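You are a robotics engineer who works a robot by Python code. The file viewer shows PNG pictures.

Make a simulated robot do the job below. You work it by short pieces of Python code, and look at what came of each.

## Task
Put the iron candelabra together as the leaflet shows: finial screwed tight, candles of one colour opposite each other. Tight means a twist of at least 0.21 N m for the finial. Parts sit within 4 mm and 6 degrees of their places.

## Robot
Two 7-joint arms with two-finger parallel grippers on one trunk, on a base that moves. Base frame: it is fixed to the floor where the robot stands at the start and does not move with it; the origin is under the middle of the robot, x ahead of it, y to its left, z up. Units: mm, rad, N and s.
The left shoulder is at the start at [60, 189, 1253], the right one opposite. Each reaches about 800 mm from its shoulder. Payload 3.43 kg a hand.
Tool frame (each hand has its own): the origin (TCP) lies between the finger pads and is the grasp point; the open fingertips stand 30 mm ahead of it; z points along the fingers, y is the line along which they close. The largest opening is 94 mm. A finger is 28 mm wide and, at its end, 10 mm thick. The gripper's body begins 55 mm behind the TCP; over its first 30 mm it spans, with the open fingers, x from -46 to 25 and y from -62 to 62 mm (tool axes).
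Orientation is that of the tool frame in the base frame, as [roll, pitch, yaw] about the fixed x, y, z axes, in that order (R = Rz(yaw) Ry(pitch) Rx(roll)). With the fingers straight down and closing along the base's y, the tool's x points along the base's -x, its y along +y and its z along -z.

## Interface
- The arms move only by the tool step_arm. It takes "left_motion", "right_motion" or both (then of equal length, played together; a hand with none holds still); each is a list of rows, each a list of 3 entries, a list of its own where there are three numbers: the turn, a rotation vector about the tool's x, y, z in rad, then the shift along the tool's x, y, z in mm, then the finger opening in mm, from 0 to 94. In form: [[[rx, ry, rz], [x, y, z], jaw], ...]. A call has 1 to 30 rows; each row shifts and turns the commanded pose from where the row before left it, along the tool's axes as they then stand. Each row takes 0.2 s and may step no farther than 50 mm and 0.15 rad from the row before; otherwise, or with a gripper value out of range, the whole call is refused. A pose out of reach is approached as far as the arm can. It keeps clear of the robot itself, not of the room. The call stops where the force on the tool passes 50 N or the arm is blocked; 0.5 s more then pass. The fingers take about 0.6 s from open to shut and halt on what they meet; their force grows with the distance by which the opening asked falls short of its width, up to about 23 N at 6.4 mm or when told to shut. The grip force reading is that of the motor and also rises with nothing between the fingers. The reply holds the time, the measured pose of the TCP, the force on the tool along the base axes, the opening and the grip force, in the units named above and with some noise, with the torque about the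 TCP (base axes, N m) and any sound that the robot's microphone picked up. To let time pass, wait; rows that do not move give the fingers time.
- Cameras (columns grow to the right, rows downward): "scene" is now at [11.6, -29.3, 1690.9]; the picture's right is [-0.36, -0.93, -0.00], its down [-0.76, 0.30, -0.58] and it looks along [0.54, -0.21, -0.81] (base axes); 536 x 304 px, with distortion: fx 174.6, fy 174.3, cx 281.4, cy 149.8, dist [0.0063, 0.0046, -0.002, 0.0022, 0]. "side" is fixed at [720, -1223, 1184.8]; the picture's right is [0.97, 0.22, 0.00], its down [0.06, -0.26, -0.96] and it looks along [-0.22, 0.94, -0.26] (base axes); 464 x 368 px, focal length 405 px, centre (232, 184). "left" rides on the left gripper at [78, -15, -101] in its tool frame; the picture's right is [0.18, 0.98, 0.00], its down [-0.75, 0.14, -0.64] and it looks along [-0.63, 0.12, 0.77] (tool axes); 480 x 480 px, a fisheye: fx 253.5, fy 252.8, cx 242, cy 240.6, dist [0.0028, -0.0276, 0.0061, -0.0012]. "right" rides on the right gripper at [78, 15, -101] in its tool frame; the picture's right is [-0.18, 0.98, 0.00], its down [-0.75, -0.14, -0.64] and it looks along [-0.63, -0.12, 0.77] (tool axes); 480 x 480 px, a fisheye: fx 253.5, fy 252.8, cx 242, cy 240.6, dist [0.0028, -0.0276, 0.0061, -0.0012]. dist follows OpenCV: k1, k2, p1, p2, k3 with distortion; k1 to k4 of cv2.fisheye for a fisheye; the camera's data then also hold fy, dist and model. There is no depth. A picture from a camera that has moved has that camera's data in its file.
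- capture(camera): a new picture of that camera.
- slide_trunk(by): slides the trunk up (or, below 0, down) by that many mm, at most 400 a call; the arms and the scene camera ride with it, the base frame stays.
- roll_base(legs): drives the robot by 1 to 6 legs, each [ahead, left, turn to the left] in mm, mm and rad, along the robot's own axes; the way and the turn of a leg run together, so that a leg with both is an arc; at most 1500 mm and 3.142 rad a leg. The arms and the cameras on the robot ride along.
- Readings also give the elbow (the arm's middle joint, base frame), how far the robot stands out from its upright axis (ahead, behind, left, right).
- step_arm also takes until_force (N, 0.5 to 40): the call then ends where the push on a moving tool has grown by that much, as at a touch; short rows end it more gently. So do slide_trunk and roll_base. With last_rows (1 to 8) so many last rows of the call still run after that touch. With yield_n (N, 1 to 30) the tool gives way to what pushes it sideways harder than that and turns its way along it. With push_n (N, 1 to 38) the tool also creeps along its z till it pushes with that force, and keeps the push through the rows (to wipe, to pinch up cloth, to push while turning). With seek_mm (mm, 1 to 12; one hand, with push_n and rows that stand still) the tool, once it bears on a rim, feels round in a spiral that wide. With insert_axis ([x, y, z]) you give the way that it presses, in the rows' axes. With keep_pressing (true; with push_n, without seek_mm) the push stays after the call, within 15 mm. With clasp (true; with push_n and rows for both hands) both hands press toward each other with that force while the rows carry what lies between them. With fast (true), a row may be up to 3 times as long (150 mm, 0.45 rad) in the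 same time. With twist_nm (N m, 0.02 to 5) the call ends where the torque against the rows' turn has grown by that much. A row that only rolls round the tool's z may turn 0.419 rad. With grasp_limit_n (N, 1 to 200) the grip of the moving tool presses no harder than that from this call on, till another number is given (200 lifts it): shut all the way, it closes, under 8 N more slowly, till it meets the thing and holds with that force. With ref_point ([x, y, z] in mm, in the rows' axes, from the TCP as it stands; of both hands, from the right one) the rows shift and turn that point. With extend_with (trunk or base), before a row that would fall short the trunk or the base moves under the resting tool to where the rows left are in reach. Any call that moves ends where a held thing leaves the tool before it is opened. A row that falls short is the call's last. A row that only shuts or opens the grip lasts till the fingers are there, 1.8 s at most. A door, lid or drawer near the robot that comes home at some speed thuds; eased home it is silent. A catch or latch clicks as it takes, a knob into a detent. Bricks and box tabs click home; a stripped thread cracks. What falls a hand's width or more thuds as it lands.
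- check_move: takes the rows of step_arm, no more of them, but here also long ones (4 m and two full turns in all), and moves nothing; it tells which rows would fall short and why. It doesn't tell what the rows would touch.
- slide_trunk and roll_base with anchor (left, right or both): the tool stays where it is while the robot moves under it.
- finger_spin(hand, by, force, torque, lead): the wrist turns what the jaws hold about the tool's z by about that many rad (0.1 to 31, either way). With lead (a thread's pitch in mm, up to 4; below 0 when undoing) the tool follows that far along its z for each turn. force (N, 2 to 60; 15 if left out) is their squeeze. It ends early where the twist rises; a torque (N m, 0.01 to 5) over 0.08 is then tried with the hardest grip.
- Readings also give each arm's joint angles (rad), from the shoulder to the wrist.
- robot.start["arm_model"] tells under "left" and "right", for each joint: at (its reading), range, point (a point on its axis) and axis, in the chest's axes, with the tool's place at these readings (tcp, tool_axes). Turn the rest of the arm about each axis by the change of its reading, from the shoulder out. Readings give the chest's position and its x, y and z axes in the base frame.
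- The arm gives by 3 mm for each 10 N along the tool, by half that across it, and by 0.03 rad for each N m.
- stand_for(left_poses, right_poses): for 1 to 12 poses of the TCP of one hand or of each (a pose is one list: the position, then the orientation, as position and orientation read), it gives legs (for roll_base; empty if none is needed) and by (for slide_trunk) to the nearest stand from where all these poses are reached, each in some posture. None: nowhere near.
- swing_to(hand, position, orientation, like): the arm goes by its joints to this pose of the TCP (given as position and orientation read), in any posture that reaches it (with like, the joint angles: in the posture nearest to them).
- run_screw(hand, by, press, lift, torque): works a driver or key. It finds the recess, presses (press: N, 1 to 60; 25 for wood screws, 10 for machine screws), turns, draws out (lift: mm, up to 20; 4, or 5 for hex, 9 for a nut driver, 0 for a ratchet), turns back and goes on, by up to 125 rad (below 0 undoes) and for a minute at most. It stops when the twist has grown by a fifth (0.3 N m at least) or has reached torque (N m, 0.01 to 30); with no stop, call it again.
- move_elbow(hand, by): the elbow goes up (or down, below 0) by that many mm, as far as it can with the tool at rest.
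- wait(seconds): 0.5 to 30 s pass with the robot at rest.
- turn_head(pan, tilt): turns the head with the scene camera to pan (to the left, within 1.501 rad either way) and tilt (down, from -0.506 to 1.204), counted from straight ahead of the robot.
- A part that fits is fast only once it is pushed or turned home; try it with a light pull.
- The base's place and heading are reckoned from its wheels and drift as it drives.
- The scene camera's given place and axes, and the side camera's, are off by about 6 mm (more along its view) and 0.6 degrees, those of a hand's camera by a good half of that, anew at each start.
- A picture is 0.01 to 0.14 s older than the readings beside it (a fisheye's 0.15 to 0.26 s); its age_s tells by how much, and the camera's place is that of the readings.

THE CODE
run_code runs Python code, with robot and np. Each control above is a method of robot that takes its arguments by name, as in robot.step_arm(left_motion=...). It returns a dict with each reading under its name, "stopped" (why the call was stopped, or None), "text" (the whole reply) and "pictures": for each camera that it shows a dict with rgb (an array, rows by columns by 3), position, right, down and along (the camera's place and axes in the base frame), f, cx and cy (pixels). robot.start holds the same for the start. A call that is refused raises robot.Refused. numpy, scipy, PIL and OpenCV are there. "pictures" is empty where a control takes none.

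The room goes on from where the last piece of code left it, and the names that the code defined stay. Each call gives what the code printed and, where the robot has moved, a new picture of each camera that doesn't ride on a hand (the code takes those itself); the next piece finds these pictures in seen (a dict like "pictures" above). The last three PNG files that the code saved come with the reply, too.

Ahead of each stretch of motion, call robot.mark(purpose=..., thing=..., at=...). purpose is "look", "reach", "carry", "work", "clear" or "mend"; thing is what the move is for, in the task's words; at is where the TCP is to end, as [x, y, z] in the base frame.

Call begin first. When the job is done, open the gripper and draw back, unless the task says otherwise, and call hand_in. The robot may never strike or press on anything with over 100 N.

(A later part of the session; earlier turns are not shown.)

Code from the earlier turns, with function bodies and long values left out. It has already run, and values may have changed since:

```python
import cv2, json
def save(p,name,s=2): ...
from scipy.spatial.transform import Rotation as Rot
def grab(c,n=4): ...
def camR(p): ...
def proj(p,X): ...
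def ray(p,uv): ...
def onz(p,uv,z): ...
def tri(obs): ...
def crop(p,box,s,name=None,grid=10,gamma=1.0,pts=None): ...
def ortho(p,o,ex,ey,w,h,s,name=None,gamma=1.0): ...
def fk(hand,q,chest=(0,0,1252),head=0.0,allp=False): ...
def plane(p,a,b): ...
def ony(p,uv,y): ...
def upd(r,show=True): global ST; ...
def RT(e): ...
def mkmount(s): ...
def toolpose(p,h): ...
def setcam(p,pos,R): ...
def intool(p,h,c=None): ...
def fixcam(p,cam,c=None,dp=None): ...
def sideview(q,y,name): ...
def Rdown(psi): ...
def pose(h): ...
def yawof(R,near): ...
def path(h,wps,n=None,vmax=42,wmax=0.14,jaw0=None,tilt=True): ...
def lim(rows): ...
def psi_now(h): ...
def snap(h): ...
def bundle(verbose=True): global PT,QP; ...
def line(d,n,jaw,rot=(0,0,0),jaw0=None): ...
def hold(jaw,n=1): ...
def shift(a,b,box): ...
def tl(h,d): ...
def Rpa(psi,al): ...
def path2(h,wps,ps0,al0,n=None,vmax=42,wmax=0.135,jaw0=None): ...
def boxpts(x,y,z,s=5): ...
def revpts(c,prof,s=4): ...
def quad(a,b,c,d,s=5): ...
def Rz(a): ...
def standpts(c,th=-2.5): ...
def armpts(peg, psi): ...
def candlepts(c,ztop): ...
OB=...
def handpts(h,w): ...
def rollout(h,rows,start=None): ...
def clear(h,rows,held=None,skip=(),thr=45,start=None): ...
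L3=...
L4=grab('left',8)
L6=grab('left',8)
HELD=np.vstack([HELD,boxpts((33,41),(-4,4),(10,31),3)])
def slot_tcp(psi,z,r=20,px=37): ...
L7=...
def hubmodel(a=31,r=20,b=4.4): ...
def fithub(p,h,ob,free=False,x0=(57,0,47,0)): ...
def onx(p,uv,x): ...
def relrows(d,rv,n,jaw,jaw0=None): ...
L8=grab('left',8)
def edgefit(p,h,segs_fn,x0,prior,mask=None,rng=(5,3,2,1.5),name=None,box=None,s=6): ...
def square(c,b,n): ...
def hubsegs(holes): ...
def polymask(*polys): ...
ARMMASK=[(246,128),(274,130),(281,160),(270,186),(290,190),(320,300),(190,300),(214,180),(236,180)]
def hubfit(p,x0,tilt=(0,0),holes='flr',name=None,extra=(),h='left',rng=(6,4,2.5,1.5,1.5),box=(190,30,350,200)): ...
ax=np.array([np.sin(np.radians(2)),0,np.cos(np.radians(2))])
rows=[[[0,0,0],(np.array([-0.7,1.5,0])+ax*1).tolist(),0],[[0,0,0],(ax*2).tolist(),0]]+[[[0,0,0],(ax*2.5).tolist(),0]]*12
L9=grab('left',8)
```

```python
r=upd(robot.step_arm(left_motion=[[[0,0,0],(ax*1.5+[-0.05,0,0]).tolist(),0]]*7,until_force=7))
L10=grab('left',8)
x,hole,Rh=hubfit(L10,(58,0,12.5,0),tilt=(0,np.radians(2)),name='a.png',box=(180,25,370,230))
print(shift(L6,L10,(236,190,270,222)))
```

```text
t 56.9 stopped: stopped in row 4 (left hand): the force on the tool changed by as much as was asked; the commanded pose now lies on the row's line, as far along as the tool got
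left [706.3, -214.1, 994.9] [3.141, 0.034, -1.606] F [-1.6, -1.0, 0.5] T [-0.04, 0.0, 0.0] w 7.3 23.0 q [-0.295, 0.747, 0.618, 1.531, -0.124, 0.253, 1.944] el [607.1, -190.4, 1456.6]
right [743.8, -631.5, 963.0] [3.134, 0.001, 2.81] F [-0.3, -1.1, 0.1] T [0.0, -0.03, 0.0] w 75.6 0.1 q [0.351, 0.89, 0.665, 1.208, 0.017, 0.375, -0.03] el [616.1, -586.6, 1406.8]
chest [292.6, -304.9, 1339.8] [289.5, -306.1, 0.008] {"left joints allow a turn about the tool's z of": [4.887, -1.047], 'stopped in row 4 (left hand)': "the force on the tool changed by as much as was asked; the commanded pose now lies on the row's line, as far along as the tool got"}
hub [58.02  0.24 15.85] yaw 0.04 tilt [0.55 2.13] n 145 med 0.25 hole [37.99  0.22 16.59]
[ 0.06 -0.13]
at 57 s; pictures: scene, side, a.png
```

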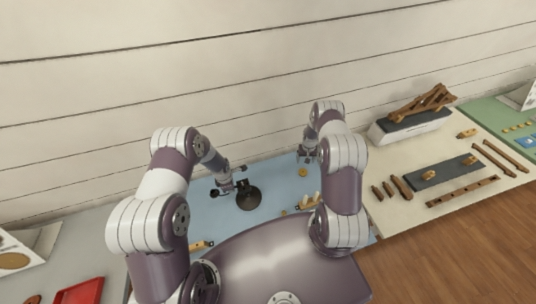

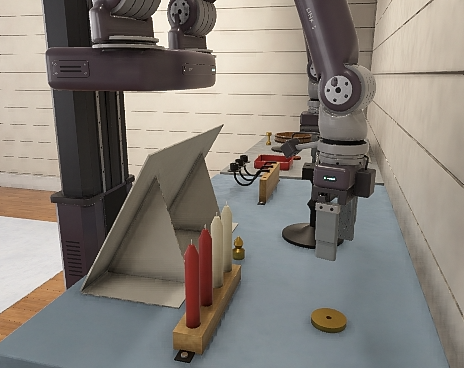

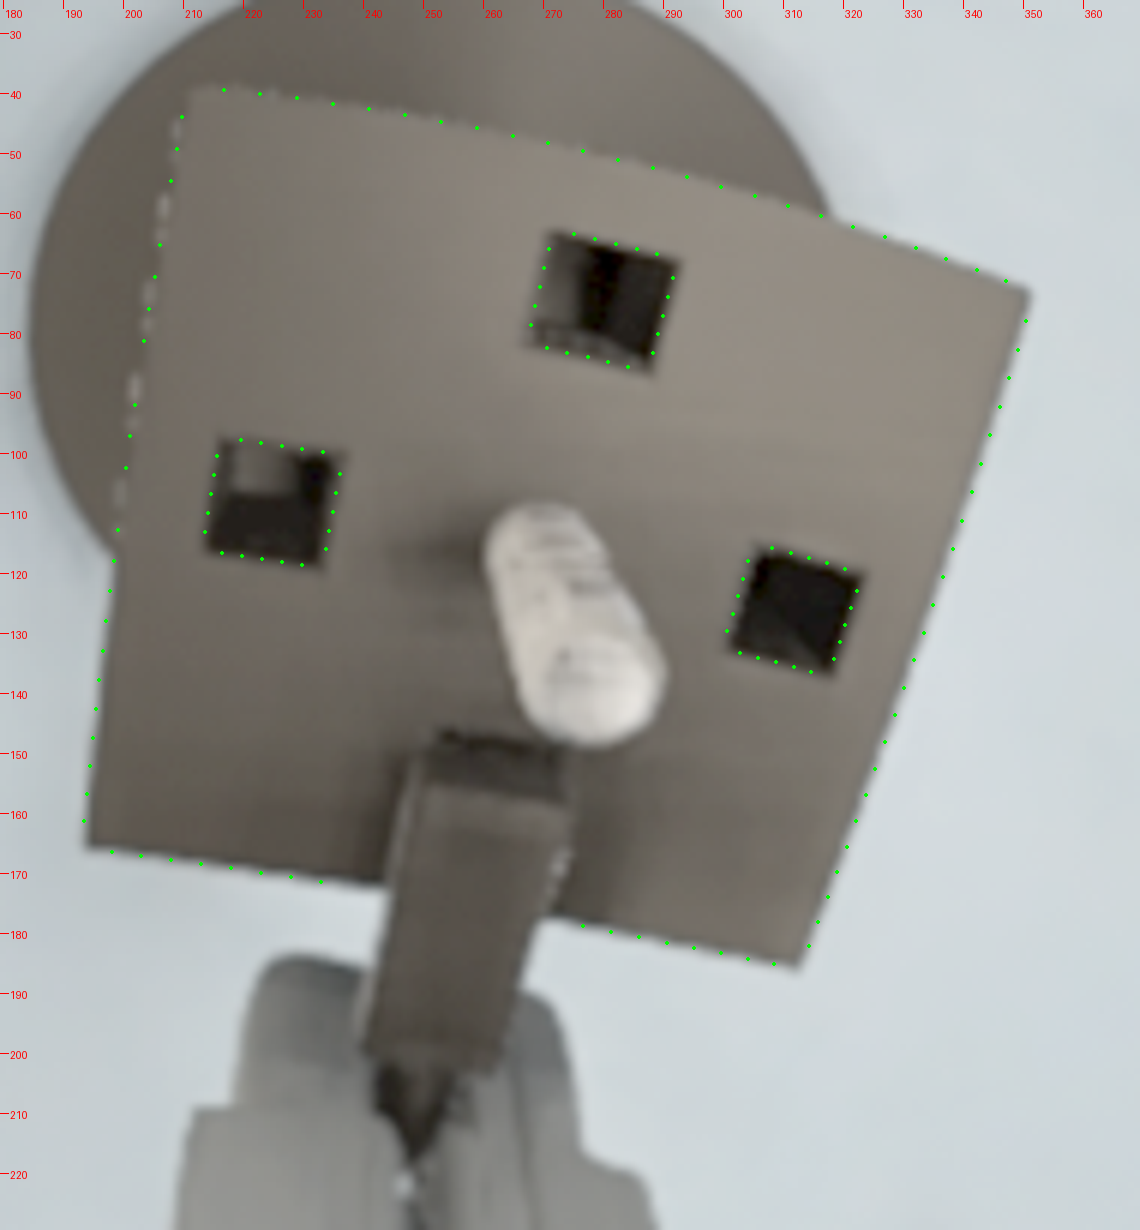

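```python
robot.mark(purpose='clear',thing='candelabra arm 1',at=[706,-214,1045])
r=upd(robot.step_arm(left_motion=hold(24)+relrows(-ax*50,np.radians([0,2,0]),4,30,jaw0=24)))
L11=grab('left',8);crop(L11,(170,40,350,300),4,'a.png',gamma=.5)
x,hole,Rh=hubfit(L11,(57,0,66,0))
```

```text
t 58.5 stopped: None
left [705.7, -213.3, 1044.9] [-3.141, 0.001, -1.604] F [0.3, -0.3, 0.1] T [0.0, 0.0, -0.01] w 29.5 0.0 q [-0.276, 0.604, 0.59, 1.634, -0.003, 0.314, 1.81] el [592.3, -180.8, 1494.9]
right [743.8, -631.3, 963.0] [3.134, 0.001, 2.81] F [0.3, -0.3, 0.7] T [-0.02, -0.01, 0.01] w 75.6 0.1 q [0.351, 0.89, 0.665, 1.208, 0.017, 0.375, -0.03] el [616.1, -586.6, 1406.8]
chest [292.6, -304.5, 1339.8] [289.5, -306.1, 0.008] {"left joints allow a turn about the tool's z of": [4.712, -1.222]}
hub [58.78 -0.47 66.46] yaw -0.03 tilt [0.15 1.08] n 143 med 0.22 hole [38.73 -0.46 66.84]
at 58 s; pictures: scene, side, a.png
```

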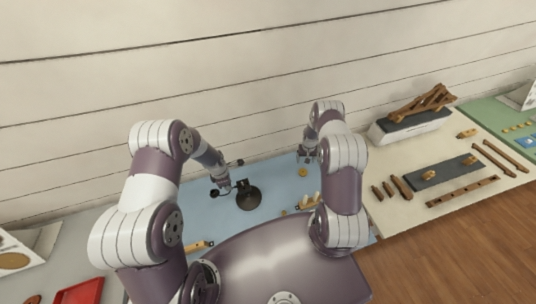

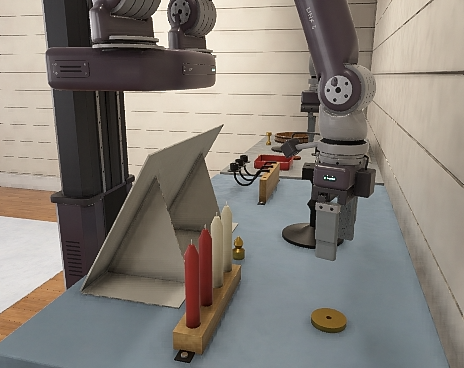

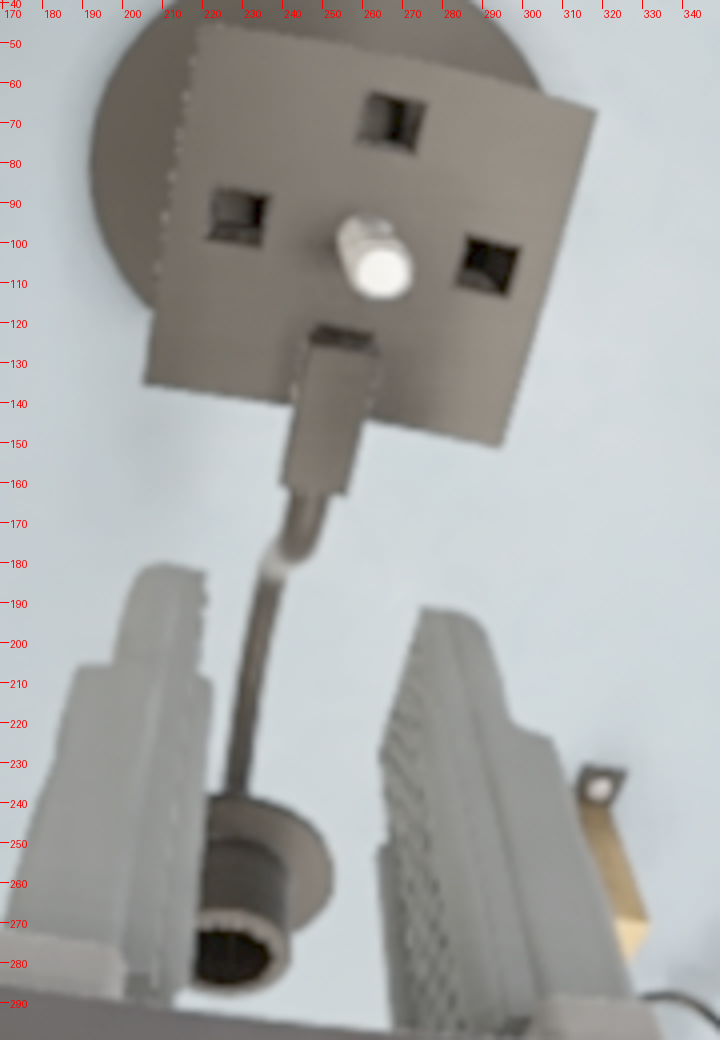

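```python
def hubworld(p,x,h='left'):
    P,Rt=toolpose(p,h);return P+Rt@x[:3],yawof(Rt,0)-np.degrees(x[3])
print(hubworld(L11,x))
SC=np.array([704.5,-273.])
def add_arm(k,psi):
    u=np.array([np.cos(np.radians(psi)),np.sin(np.radians(psi))]);OB['in%d'%k]=armpts(np.r_[SC-20*u,979],psi)
add_arm(1,267.7)
def taboff(ref,p,box,z):
    s=shift(ref,p,box);c=np.array([(box[0]+box[2])/2,(box[1]+box[3])/2]);q=intool(p,'left')
    return (onz(q,c+s,z)-onz(q,c,z))
robot.mark(purpose='reach',thing='candelabra arm 2',at=[506.5,71,890])
lw=[((650,-130,1060),290,30),((525,50,1005),350,30),((504,71.5,949.5),358,30)]
lr=path('left',lw);print(lim(lr));clear('left',lr);c=robot.check_move(left_motion=lr)['text'];print(c)
if c.startswith('every'):
    r=upd(robot.step_arm(left_motion=lr))
    La=grab('left',6);crop(La,(195,95,315,290),5,'a.png',gamma=.55)
    print(taboff(L3,La,(232,108,275,180),68),taboff(L3,La,(218,222,262,282),55))
```

```text
(array([ 703.75837936, -270.82072129,  977.19409841]), np.float64(-91.99235563402391))
(14, np.float64(0.135), np.float64(35.7))
clear left {('fing', 'in1'): (29, 2), ('fing', 'rack'): (43, 14), ('fing', 'arm2'): (38, 14)}
every row is in reach
t 62.6 stopped: None
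left [505.1, 72.7, 947.8] [3.139, 0.0, -0.038] F [-1.4, 0.8, -0.4] T [-0.03, 0.01, 0.02] w 29.5 0.0 q [0.881, 0.592, 1.045, 1.644, -0.026, -0.143, 2.244] el [503.2, 79.3, 1426.0]
right [744.5, -629.8, 963.0] [3.136, 0.001, 2.808] F [0.3, 0.3, 0.2] T [0.0, 0.02, 0.0] w 75.6 0.2 q [0.351, 0.892, 0.663, 1.206, 0.016, 0.377, -0.028] el [617.6, -587.1, 1405.8]
chest [291.9, -301.9, 1338.9] [289.5, -306.1, 0.008] {"left joints allow a turn about the tool's z of": [6.283, -3.491]}
[-1.14360404  0.20727187  0.        ] [-2.48218734  0.77491917  0.        ]
at 63 s; pictures: scene, side, a.png
```

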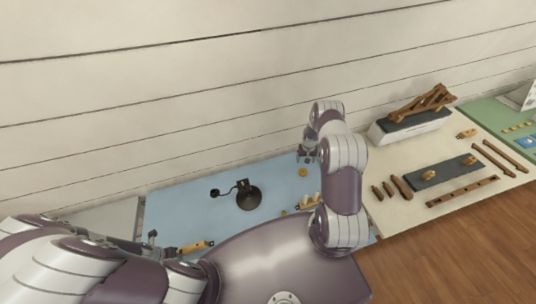

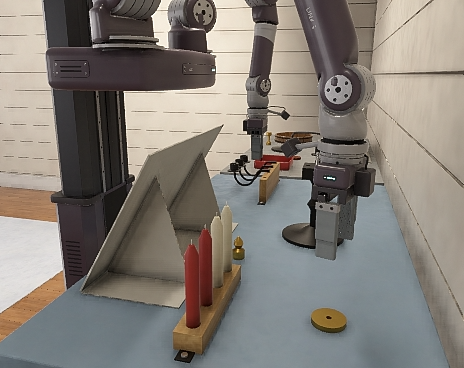

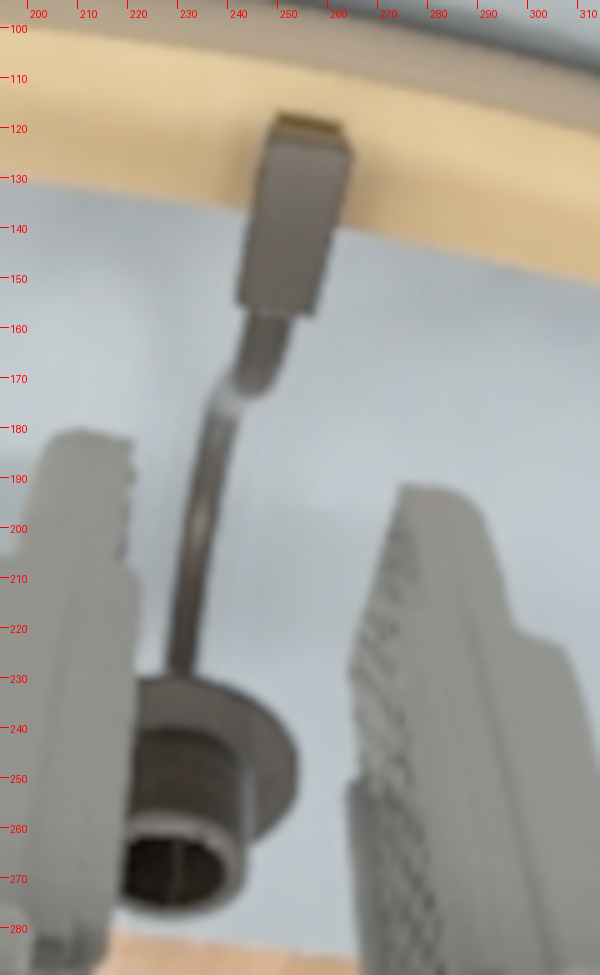

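```python
def simfit(ref,p,boxes,zs):
    """offset of the arm in the tool frame against a reference view, from two patches"""
    q=intool(p,'left');A=[];b=[]
    for box,z in zip(boxes,zs):
        s=shift(ref,p,box);c=np.array([(box[0]+box[2])/2,(box[1]+box[3])/2]);X=onz(q,c,z)
        J=np.array([(proj(q,X+e*.1)[0]-proj(q,X)[0])/.1 for e in np.eye(3)]).T;A.append(J);b.append(s)
    return np.linalg.lstsq(np.vstack(A),np.concatenate(b),rcond=None)[0]
HB=[(232,108,275,180),(224,222,258,282)]
print(simfit(L3,La,HB,(68,60)))
r=upd(robot.step_arm(left_motion=line((2.6,0.9,58.6),5,20,jaw0=30)))
Lb=grab('left',6);crop(Lb,(190,100,330,310),4,'a.png',gamma=.55)
print(taboff(L4,Lb,(238,140,282,198),7))
```

```text
[-0.39737321  0.01672401 -2.36847256]
t 64.2 stopped: None
left [507.0, 70.5, 889.7] [3.142, 0.004, -0.037] F [0.0, -0.1, 0.9] T [0.03, -0.03, 0.02] w 23.7 0.0 q [0.862, 0.82, 1.052, 1.452, 0.009, -0.183, 2.229] el [516.5, 83.0, 1367.2]
right [744.5, -629.7, 963.0] [3.136, 0.001, 2.808] F [-0.6, 0.8, -0.2] T [-0.03, -0.02, 0.01] w 75.6 0.2 q [0.351, 0.892, 0.665, 1.206, 0.017, 0.377, -0.028] el [617.6, -587.1, 1405.8]
chest [292.0, -301.8, 1338.9] [289.5, -306.1, 0.008] {"left joints allow a turn about the tool's z of": [6.283, -0.698]}
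[-1.5066686  -0.80886575  0.        ]
at 64 s; pictures: scene, side, a.png
```

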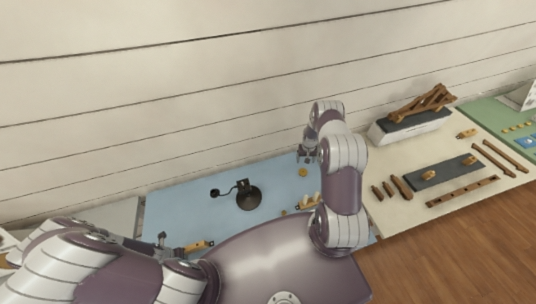

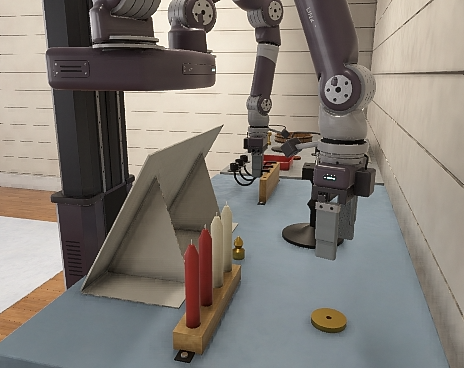

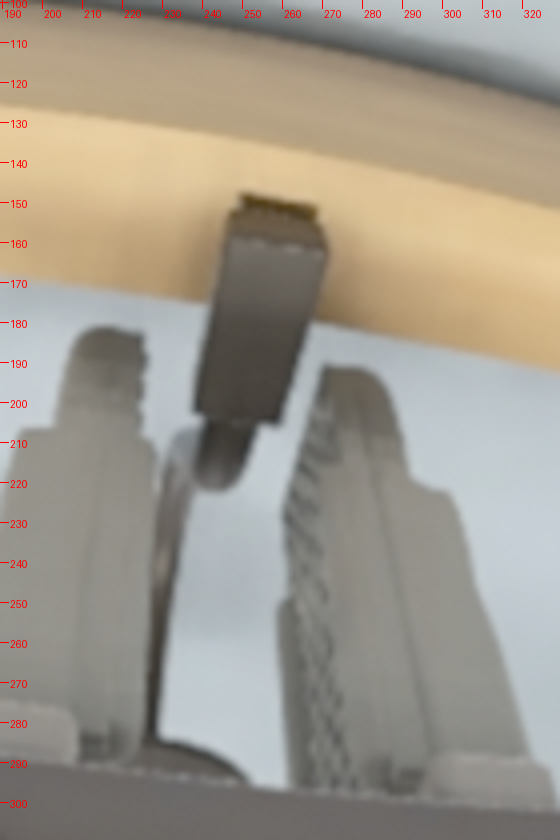

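```python
r=upd(robot.step_arm(left_motion=[[[0,0,0],[-1.2,-0.7,0.2],12]]+hold(0)))
SC=np.array([704.3,-271.7]);add_arm(1,268)
tg=slot_tcp(178,1022,px=37.6)
robot.mark(purpose='carry',thing='candelabra arm 2',at=[round(tg[0]),round(tg[1]),995])
r=upd(robot.step_arm(left_motion=[[[0,0,0],[0,0,-4],0]]*8,until_force=14))
Lc=grab('left',6);crop(Lc,(190,80,330,310),4,'a.png',gamma=.55)
print(taboff(L6,Lc,(240,150,280,200),7),taboff(L6,Lc,(255,133,270,152),25))
```

```text
t 65.1 stopped: None
left [504.4, 72.4, 890.7] [3.137, 0.0, -0.041] F [-1.3, -0.3, 3.0] T [-0.04, -0.03, -0.04] w 7.3 23.2 q [0.874, 0.82, 1.052, 1.45, -0.026, -0.18, 2.248] el [516.0, 85.2, 1365.3]
right [744.4, -630.0, 962.9] [3.136, 0.001, 2.808] F [0.0, -0.7, 1.6] T [-0.01, -0.01, 0.0] w 75.6 0.0 q [0.351, 0.892, 0.663, 1.204, 0.016, 0.377, -0.028] el [617.6, -587.1, 1405.8]
chest [291.6, -302.2, 1339.0] [289.5, -306.1, 0.008] {"left joints allow a turn about the tool's z of": [6.283, -0.698]}
t 67.2 stopped: None
left [505.6, 72.7, 921.7] [3.138, -0.002, -0.039] F [0.1, 0.4, -2.1] T [0.02, -0.06, 0.02] w 7.3 23.4 q [0.873, 0.693, 1.052, 1.56, -0.031, -0.164, 2.258] el [509.2, 78.6, 1399.2]
right [744.5, -629.7, 963.0] [3.136, 0.001, 2.808] F [-0.5, 0.2, -1.0] T [-0.01, -0.01, 0.02] w 75.6 0.0 q [0.351, 0.892, 0.665, 1.206, 0.016, 0.377, -0.028] el [617.6, -587.1, 1405.8]
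chest [292.0, -301.8, 1338.9] [289.6, -306.1, 0.008] {"left joints allow a turn about the tool's z of": [6.283, -0.698]}
[ 0.37565156 -0.50692396  0.        ] [ 0.454732   -1.20431797  0.        ]
at 67 s; pictures: scene, side, a.png
```

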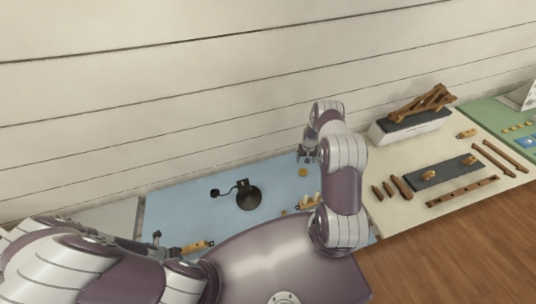

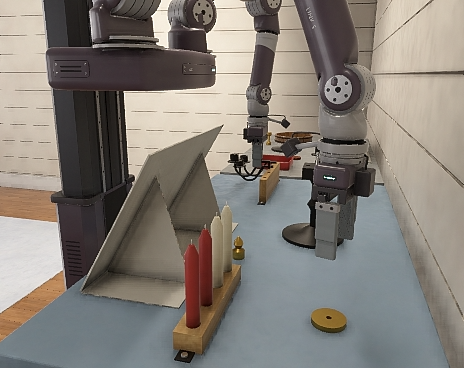

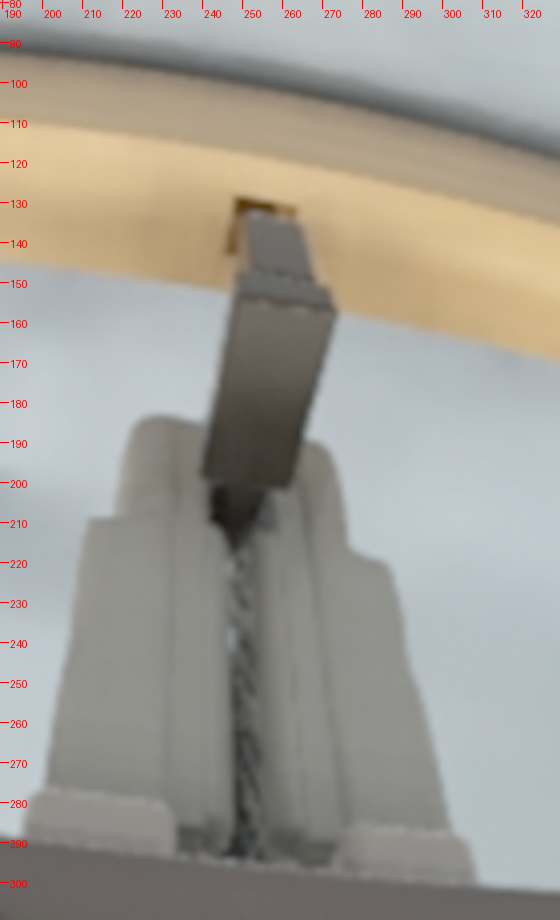

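```python
del OB['arm2']
crop(Lc,(236,122,281,167),18,'a.png',gamma=.6,grid=5)
print(taboff(L6,Lc,(246,147,280,165),9),taboff(L6,Lc,(236,188,268,206),7),taboff(L6,Lc,(262,136,272,148),24))
lw=[((516,68,990),356,0,0),((620,-50,1090),295,0,0),((750,-235,1090),200,-1,0),((762,-272,1055),179,-2,0),(tg,178,-2,0)]
lr=path2('left',lw,358,0,jaw0=0,vmax=38,wmax=.14)
print(tg,lim(lr));clear('left',[[a,b,7] for a,b,c in lr],held=HELD);c=robot.check_move(left_motion=lr[:30])['text'];print(c)
```

```text
[ 0.50458813 -0.75681044  0.        ] [ 0.60752635 -0.34055433  0.        ] [ 0.01438002 -1.1952842   0.        ]
[ 761.86491164 -273.71021101 1022.        ] (28, np.float64(0.134), np.float64(36.2))
clear left {('fing', 'rack'): (28, 1), ('held', 'rack'): (25, 1), ('held', 'arm3'): (36, 1), ('held', 'in1'): (18, 28), ('held', 'stand'): (11, 28), ('fing', 'stand'): (19, 28), ('fing', 'in1'): (40, 28)}
every row is in reach
at 67 s; pictures: scene, side, a.png
```

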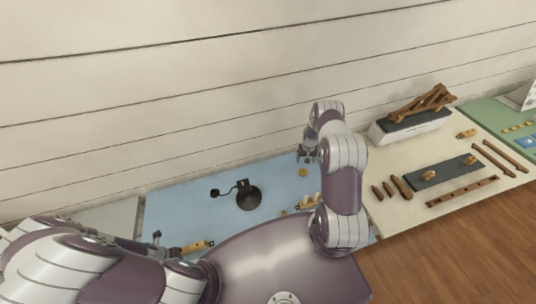

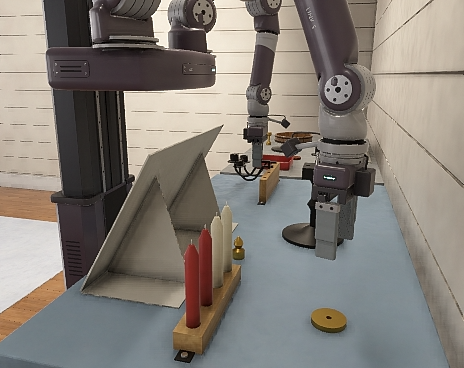

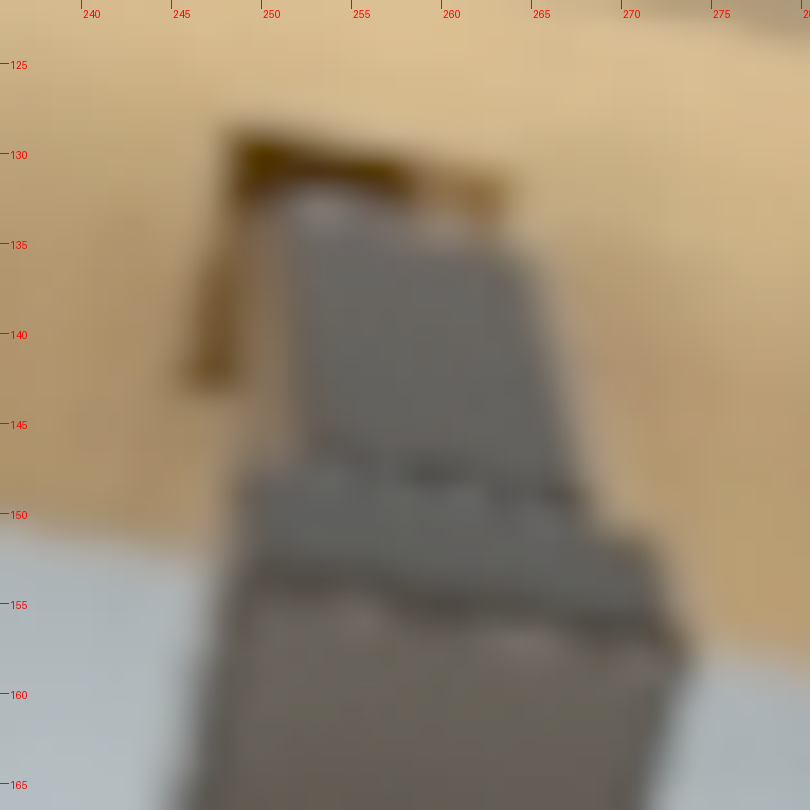

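```python
TIP=np.array([39.95,-0.9,35.])
r=upd(robot.step_arm(left_motion=lr))
Ld=grab('left',8)
x,hole,Rh=hubfit(Ld,(59,0,43.5,0),tilt=(0,np.radians(2)),holes='fl',name='a.png',rng=(9,6,4,2.5,1.5,1.5),box=(170,25,370,230))
print(hubworld(Ld,x),taboff(Lc,Ld,(236,188,268,216),7))
```

```text
t 73.8 stopped: None
left [763.6, -274.2, 1021.0] [3.14, 0.031, 3.111] F [0.2, 0.6, -1.6] T [-0.02, 0.08, 0.0] w 7.3 22.8 q [-0.379, 0.799, 0.565, 1.286, -0.028, 0.459, 0.368] el [608.5, -213.4, 1450.2]
right [745.3, -632.1, 963.1] [3.134, 0.002, 2.808] F [-0.1, 1.1, 0.0] T [0.02, -0.04, 0.0] w 75.6 0.1 q [0.351, 0.888, 0.667, 1.21, 0.017, 0.374, -0.03] el [617.5, -586.2, 1408.6]
chest [294.6, -304.4, 1339.5] [289.5, -306.1, 0.008] {"left joints allow a turn about the tool's z of": [3.316, -2.618]}
hub [59.81  0.15 42.  ] yaw 0.13 tilt [0.06 2.32] n 121 med 0.24 hole [39.78  0.11 42.81]
(array([ 705.07920305, -272.17705046,  975.65546144]), np.float64(178.02297864603526)) [0.02663893 0.04884989 0.        ]
at 74 s; pictures: scene, side, a.png
```

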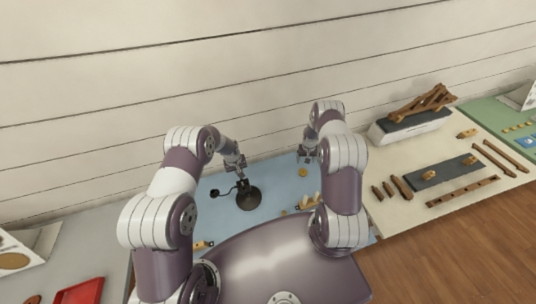

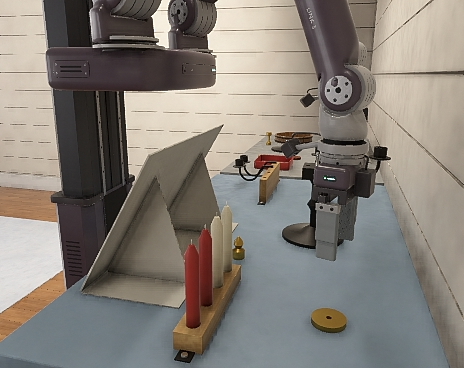

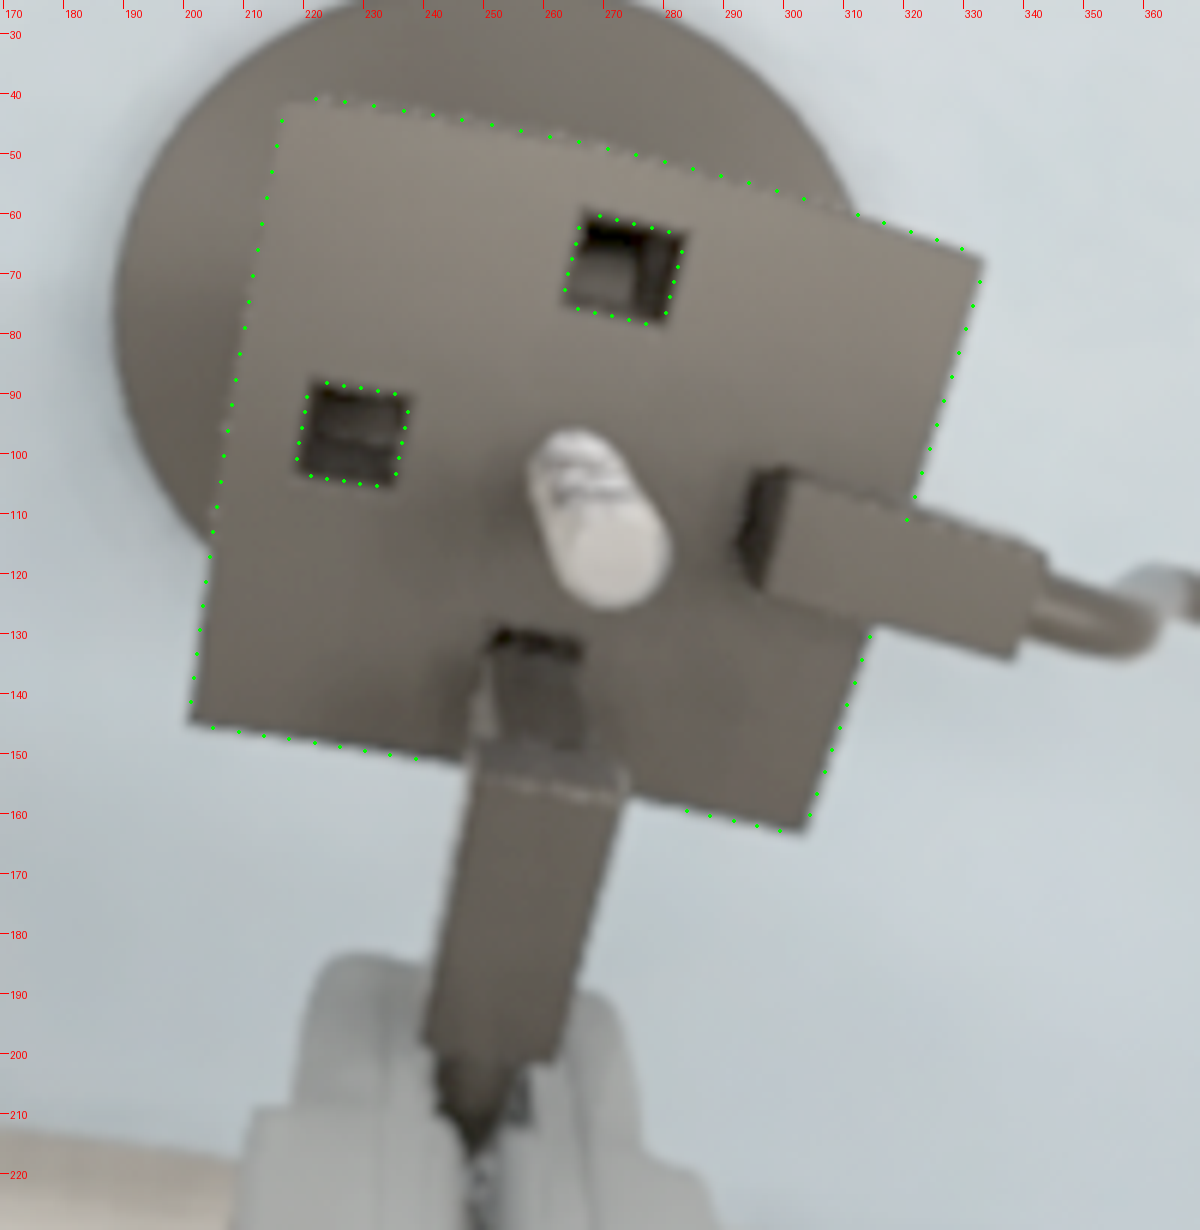

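```python
def insert_arm(hole,off):
    dz=hole[2]-16.6
    tgt=np.array([38.0+off[0]+dz*ax[0],0.3+off[1]]);c=hole[:2]-tgt;print('corr',c,'depth',dz)
    n=int(np.ceil((dz-3-3)/2.5))
    rows=[[[0,0,0],(np.r_[c,0]+ax*1).tolist(),0],[[0,0,0],(ax*2).tolist(),0]]+[[[0,0,0],(ax*2.5).tolist(),0]]*n+[[[0,0,0],(ax*1.5).tolist(),0]]*5
    return upd(robot.step_arm(left_motion=rows,until_force=6.5))
robot.mark(purpose='work',thing='candelabra arm 2',at=[763,-273,995])
r=insert_arm(hole,(0.55,-1.05))
Le=grab('left',8)
x,hole,Rh=hubfit(Le,(58.5,-0.7,16,0),tilt=(0,np.radians(2)),holes='fl',name='a.png',rng=(9,6,4,2.5,1.5,1.5),box=(170,25,370,230))
print(taboff(Lc,Le,(236,188,268,216),7))
```

```text
corr [0.31361598 0.85656187] depth 26.21436281456618
t 76.7 stopped: stopped in row 12 (left hand): the force on the tool changed by as much as was asked; the commanded pose now lies on the row's line, as far along as the tool got
left [763.1, -272.7, 999.8] [3.14, 0.035, 3.109] F [-1.3, -1.6, -1.4] T [-0.08, -0.05, 0.0] w 7.3 23.3 q [-0.379, 0.855, 0.572, 1.251, -0.03, 0.428, 0.368] el [612.5, -215.3, 1430.9]
right [745.2, -632.1, 963.1] [3.134, 0.002, 2.808] F [-0.4, 0.7, -0.2] T [0.01, -0.02, -0.01] w 75.6 0.1 q [0.351, 0.888, 0.667, 1.21, 0.017, 0.374, -0.028] el [617.5, -586.2, 1408.6]
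chest [294.4, -304.8, 1339.4] [289.5, -306.1, 0.008] {"left joints allow a turn about the tool's z of": [3.316, -2.618], 'stopped in row 12 (left hand)': "the force on the tool changed by as much as was asked; the commanded pose now lies on the row's line, as far along as the tool got"}
hub [58.58 -0.81 20.7 ] yaw 0.16 tilt [0.04 2.5 ] n 120 med 0.07 hole [38.55 -0.86 21.57]
[-0.07233375  0.13879941  0.        ]
at 77 s; pictures: scene, side, a.png
```

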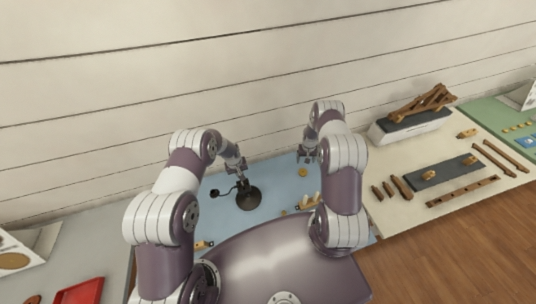

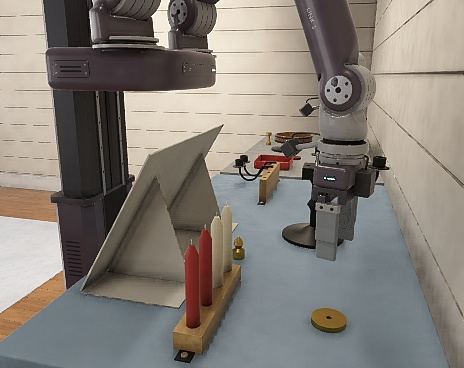

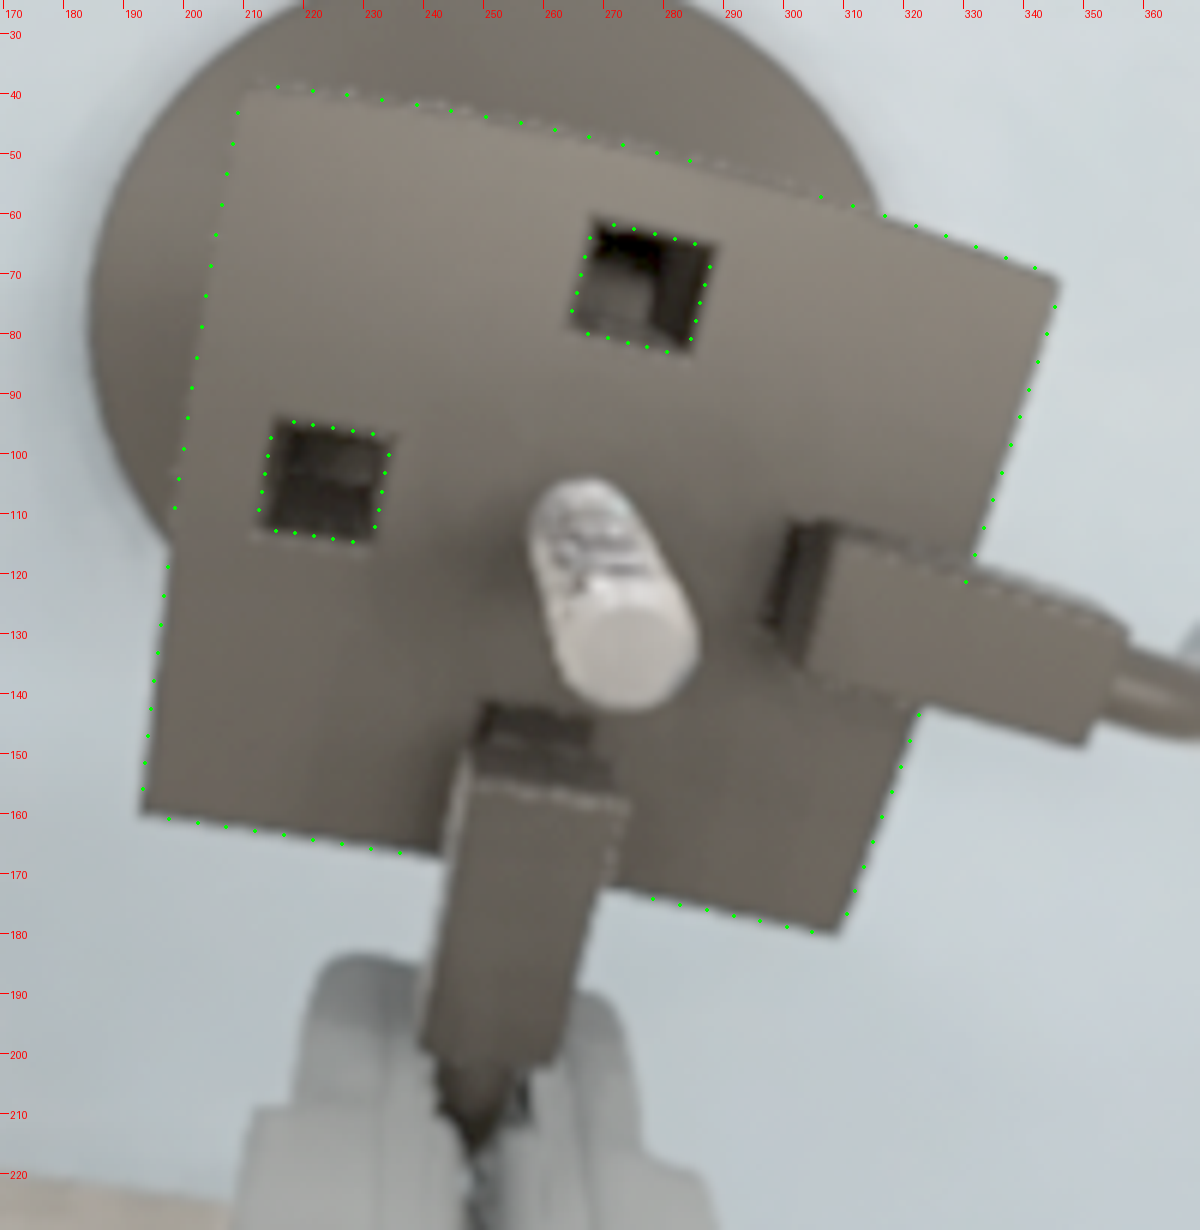

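```python
rows=[[[-0.02,-0.008,0],[0.1,-0.7,0],0]]+[[[0,0,0],(ax*1.5).tolist(),0]]*8
r=upd(robot.step_arm(left_motion=rows,until_force=12))
Lf=grab('left',8)
x,hole,Rh=hubfit(Lf,(58.5,-0.7,16,0),tilt=(0.02,np.radians(2.5)),holes='fl',name='a.png',rng=(9,6,4,2.5,1.5,1.5),box=(170,25,370,230))
print(taboff(Lc,Lf,(236,188,268,216),7))
```

```text
t 78.6 stopped: stopped in row 7 (left hand): the force on the tool changed by as much as was asked; the commanded pose now lies on the row's line, as far along as the tool got
left [763.5, -274.9, 998.8] [3.122, 0.043, 3.108] F [-2.1, -2.0, -0.4] T [-0.09, -0.05, -0.01] w 7.3 23.1 q [-0.389, 0.86, 0.572, 1.246, -0.082, 0.429, 0.429] el [612.0, -220.7, 1431.1]
right [745.1, -632.1, 963.2] [3.134, 0.002, 2.808] F [-0.7, 0.4, 0.4] T [0.02, 0.03, -0.01] w 75.6 0.1 q [0.351, 0.89, 0.665, 1.208, 0.016, 0.375, -0.028] el [617.5, -586.2, 1408.6]
chest [292.8, -304.9, 1340.4] [289.5, -306.1, 0.008] {"left joints allow a turn about the tool's z of": [3.316, -2.443], 'stopped in row 7 (left hand)': "the force on the tool changed by as much as was asked; the commanded pose now lies on the row's line, as far along as the tool got"}
hub [58.67 -0.22 19.2 ] yaw 0.18 tilt [1.18 2.94] n 121 med 0.24 hole [38.65 -0.29 20.23]
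[-0.25450851  0.28093715  0.        ]
at 79 s; pictures: scene, side, a.png
```

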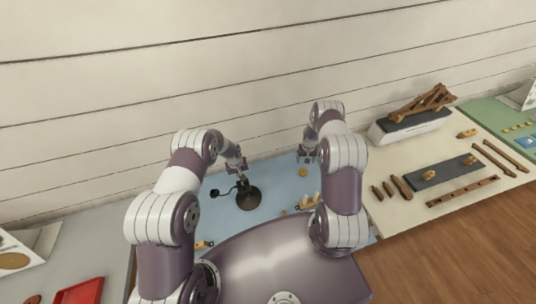

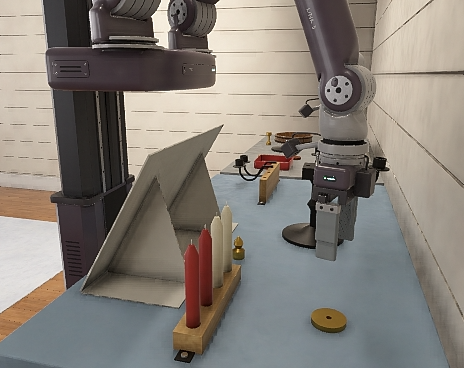

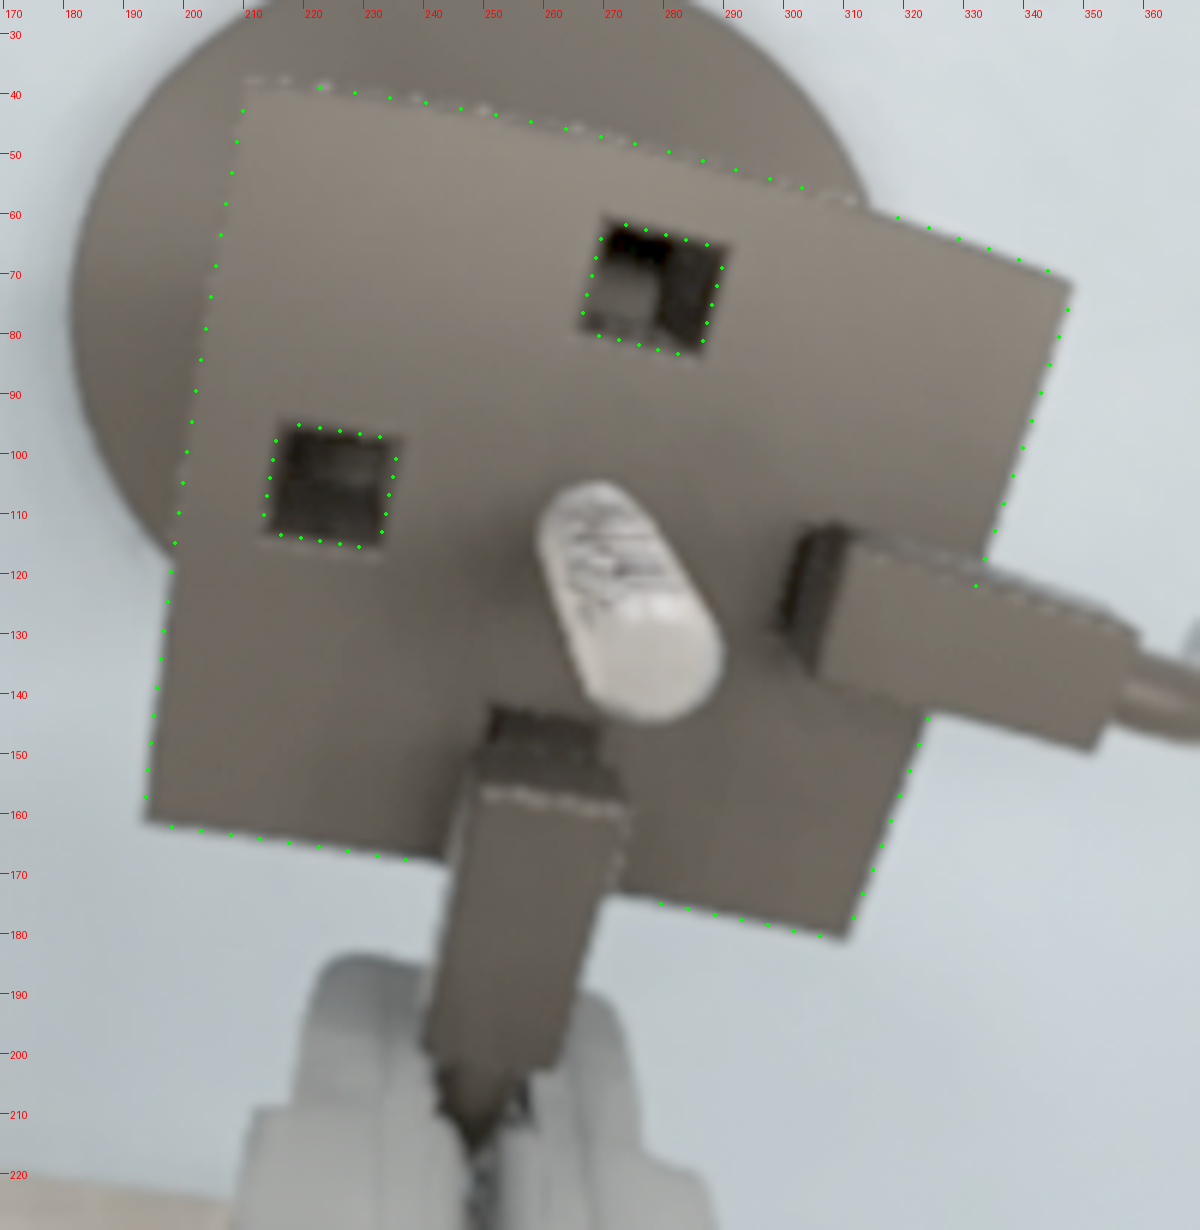

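```python
D5=grab('side',10);Dq5=fixcam(D5,'side')
crop(D5,(350,140,400,200),16,'a.png',gamma=.6,grid=5)
P,Rt=pose('left');cupn=P+Rt@np.array([-78.6,0,-5.3]);print('cup top as predicted',cupn,proj(Dq5,cupn))
q=intool(L11,'left')
for zt_ in(56,58,60):
    t=onz(q,(254.5,127.3),zt_);best=min(((abs(np.linalg.norm(onz(q,(226.5,277.5),z)-t)-120.8),z) for z in np.arange(30,70,.1)));print(zt_,t.round(1),'cup above tab',zt_-best[1])
q=intool(L3,'left');t=onz(q,(256.6,121.6),66.6);best=min(((abs(np.linalg.norm(onz(q,(227.8,265.3),z)-t)-120.8),z) for z in np.arange(30,70,.1)));print('rack',66.6-best[1])
crop(Lf,(200,50,310,130),10,'b.png',gamma=.4);crop(L11,(205,230,265,295),12,'c.png',gamma=.5,grid=5)
```

```text
cup top as predicted [ 841.75189697 -277.63357114 1007.47284317] [[378.87427047 156.50381974]]
56 [41.8 -1.4 56. ] cup above tab 14.199999999999832
58 [41.3 -1.2 58. ] cup above tab 15.99999999999983
60 [40.8 -1.  60. ] cup above tab 17.799999999999827
rack 11.799999999999642
at 79 s; pictures: a.png, b.png, c.png
```

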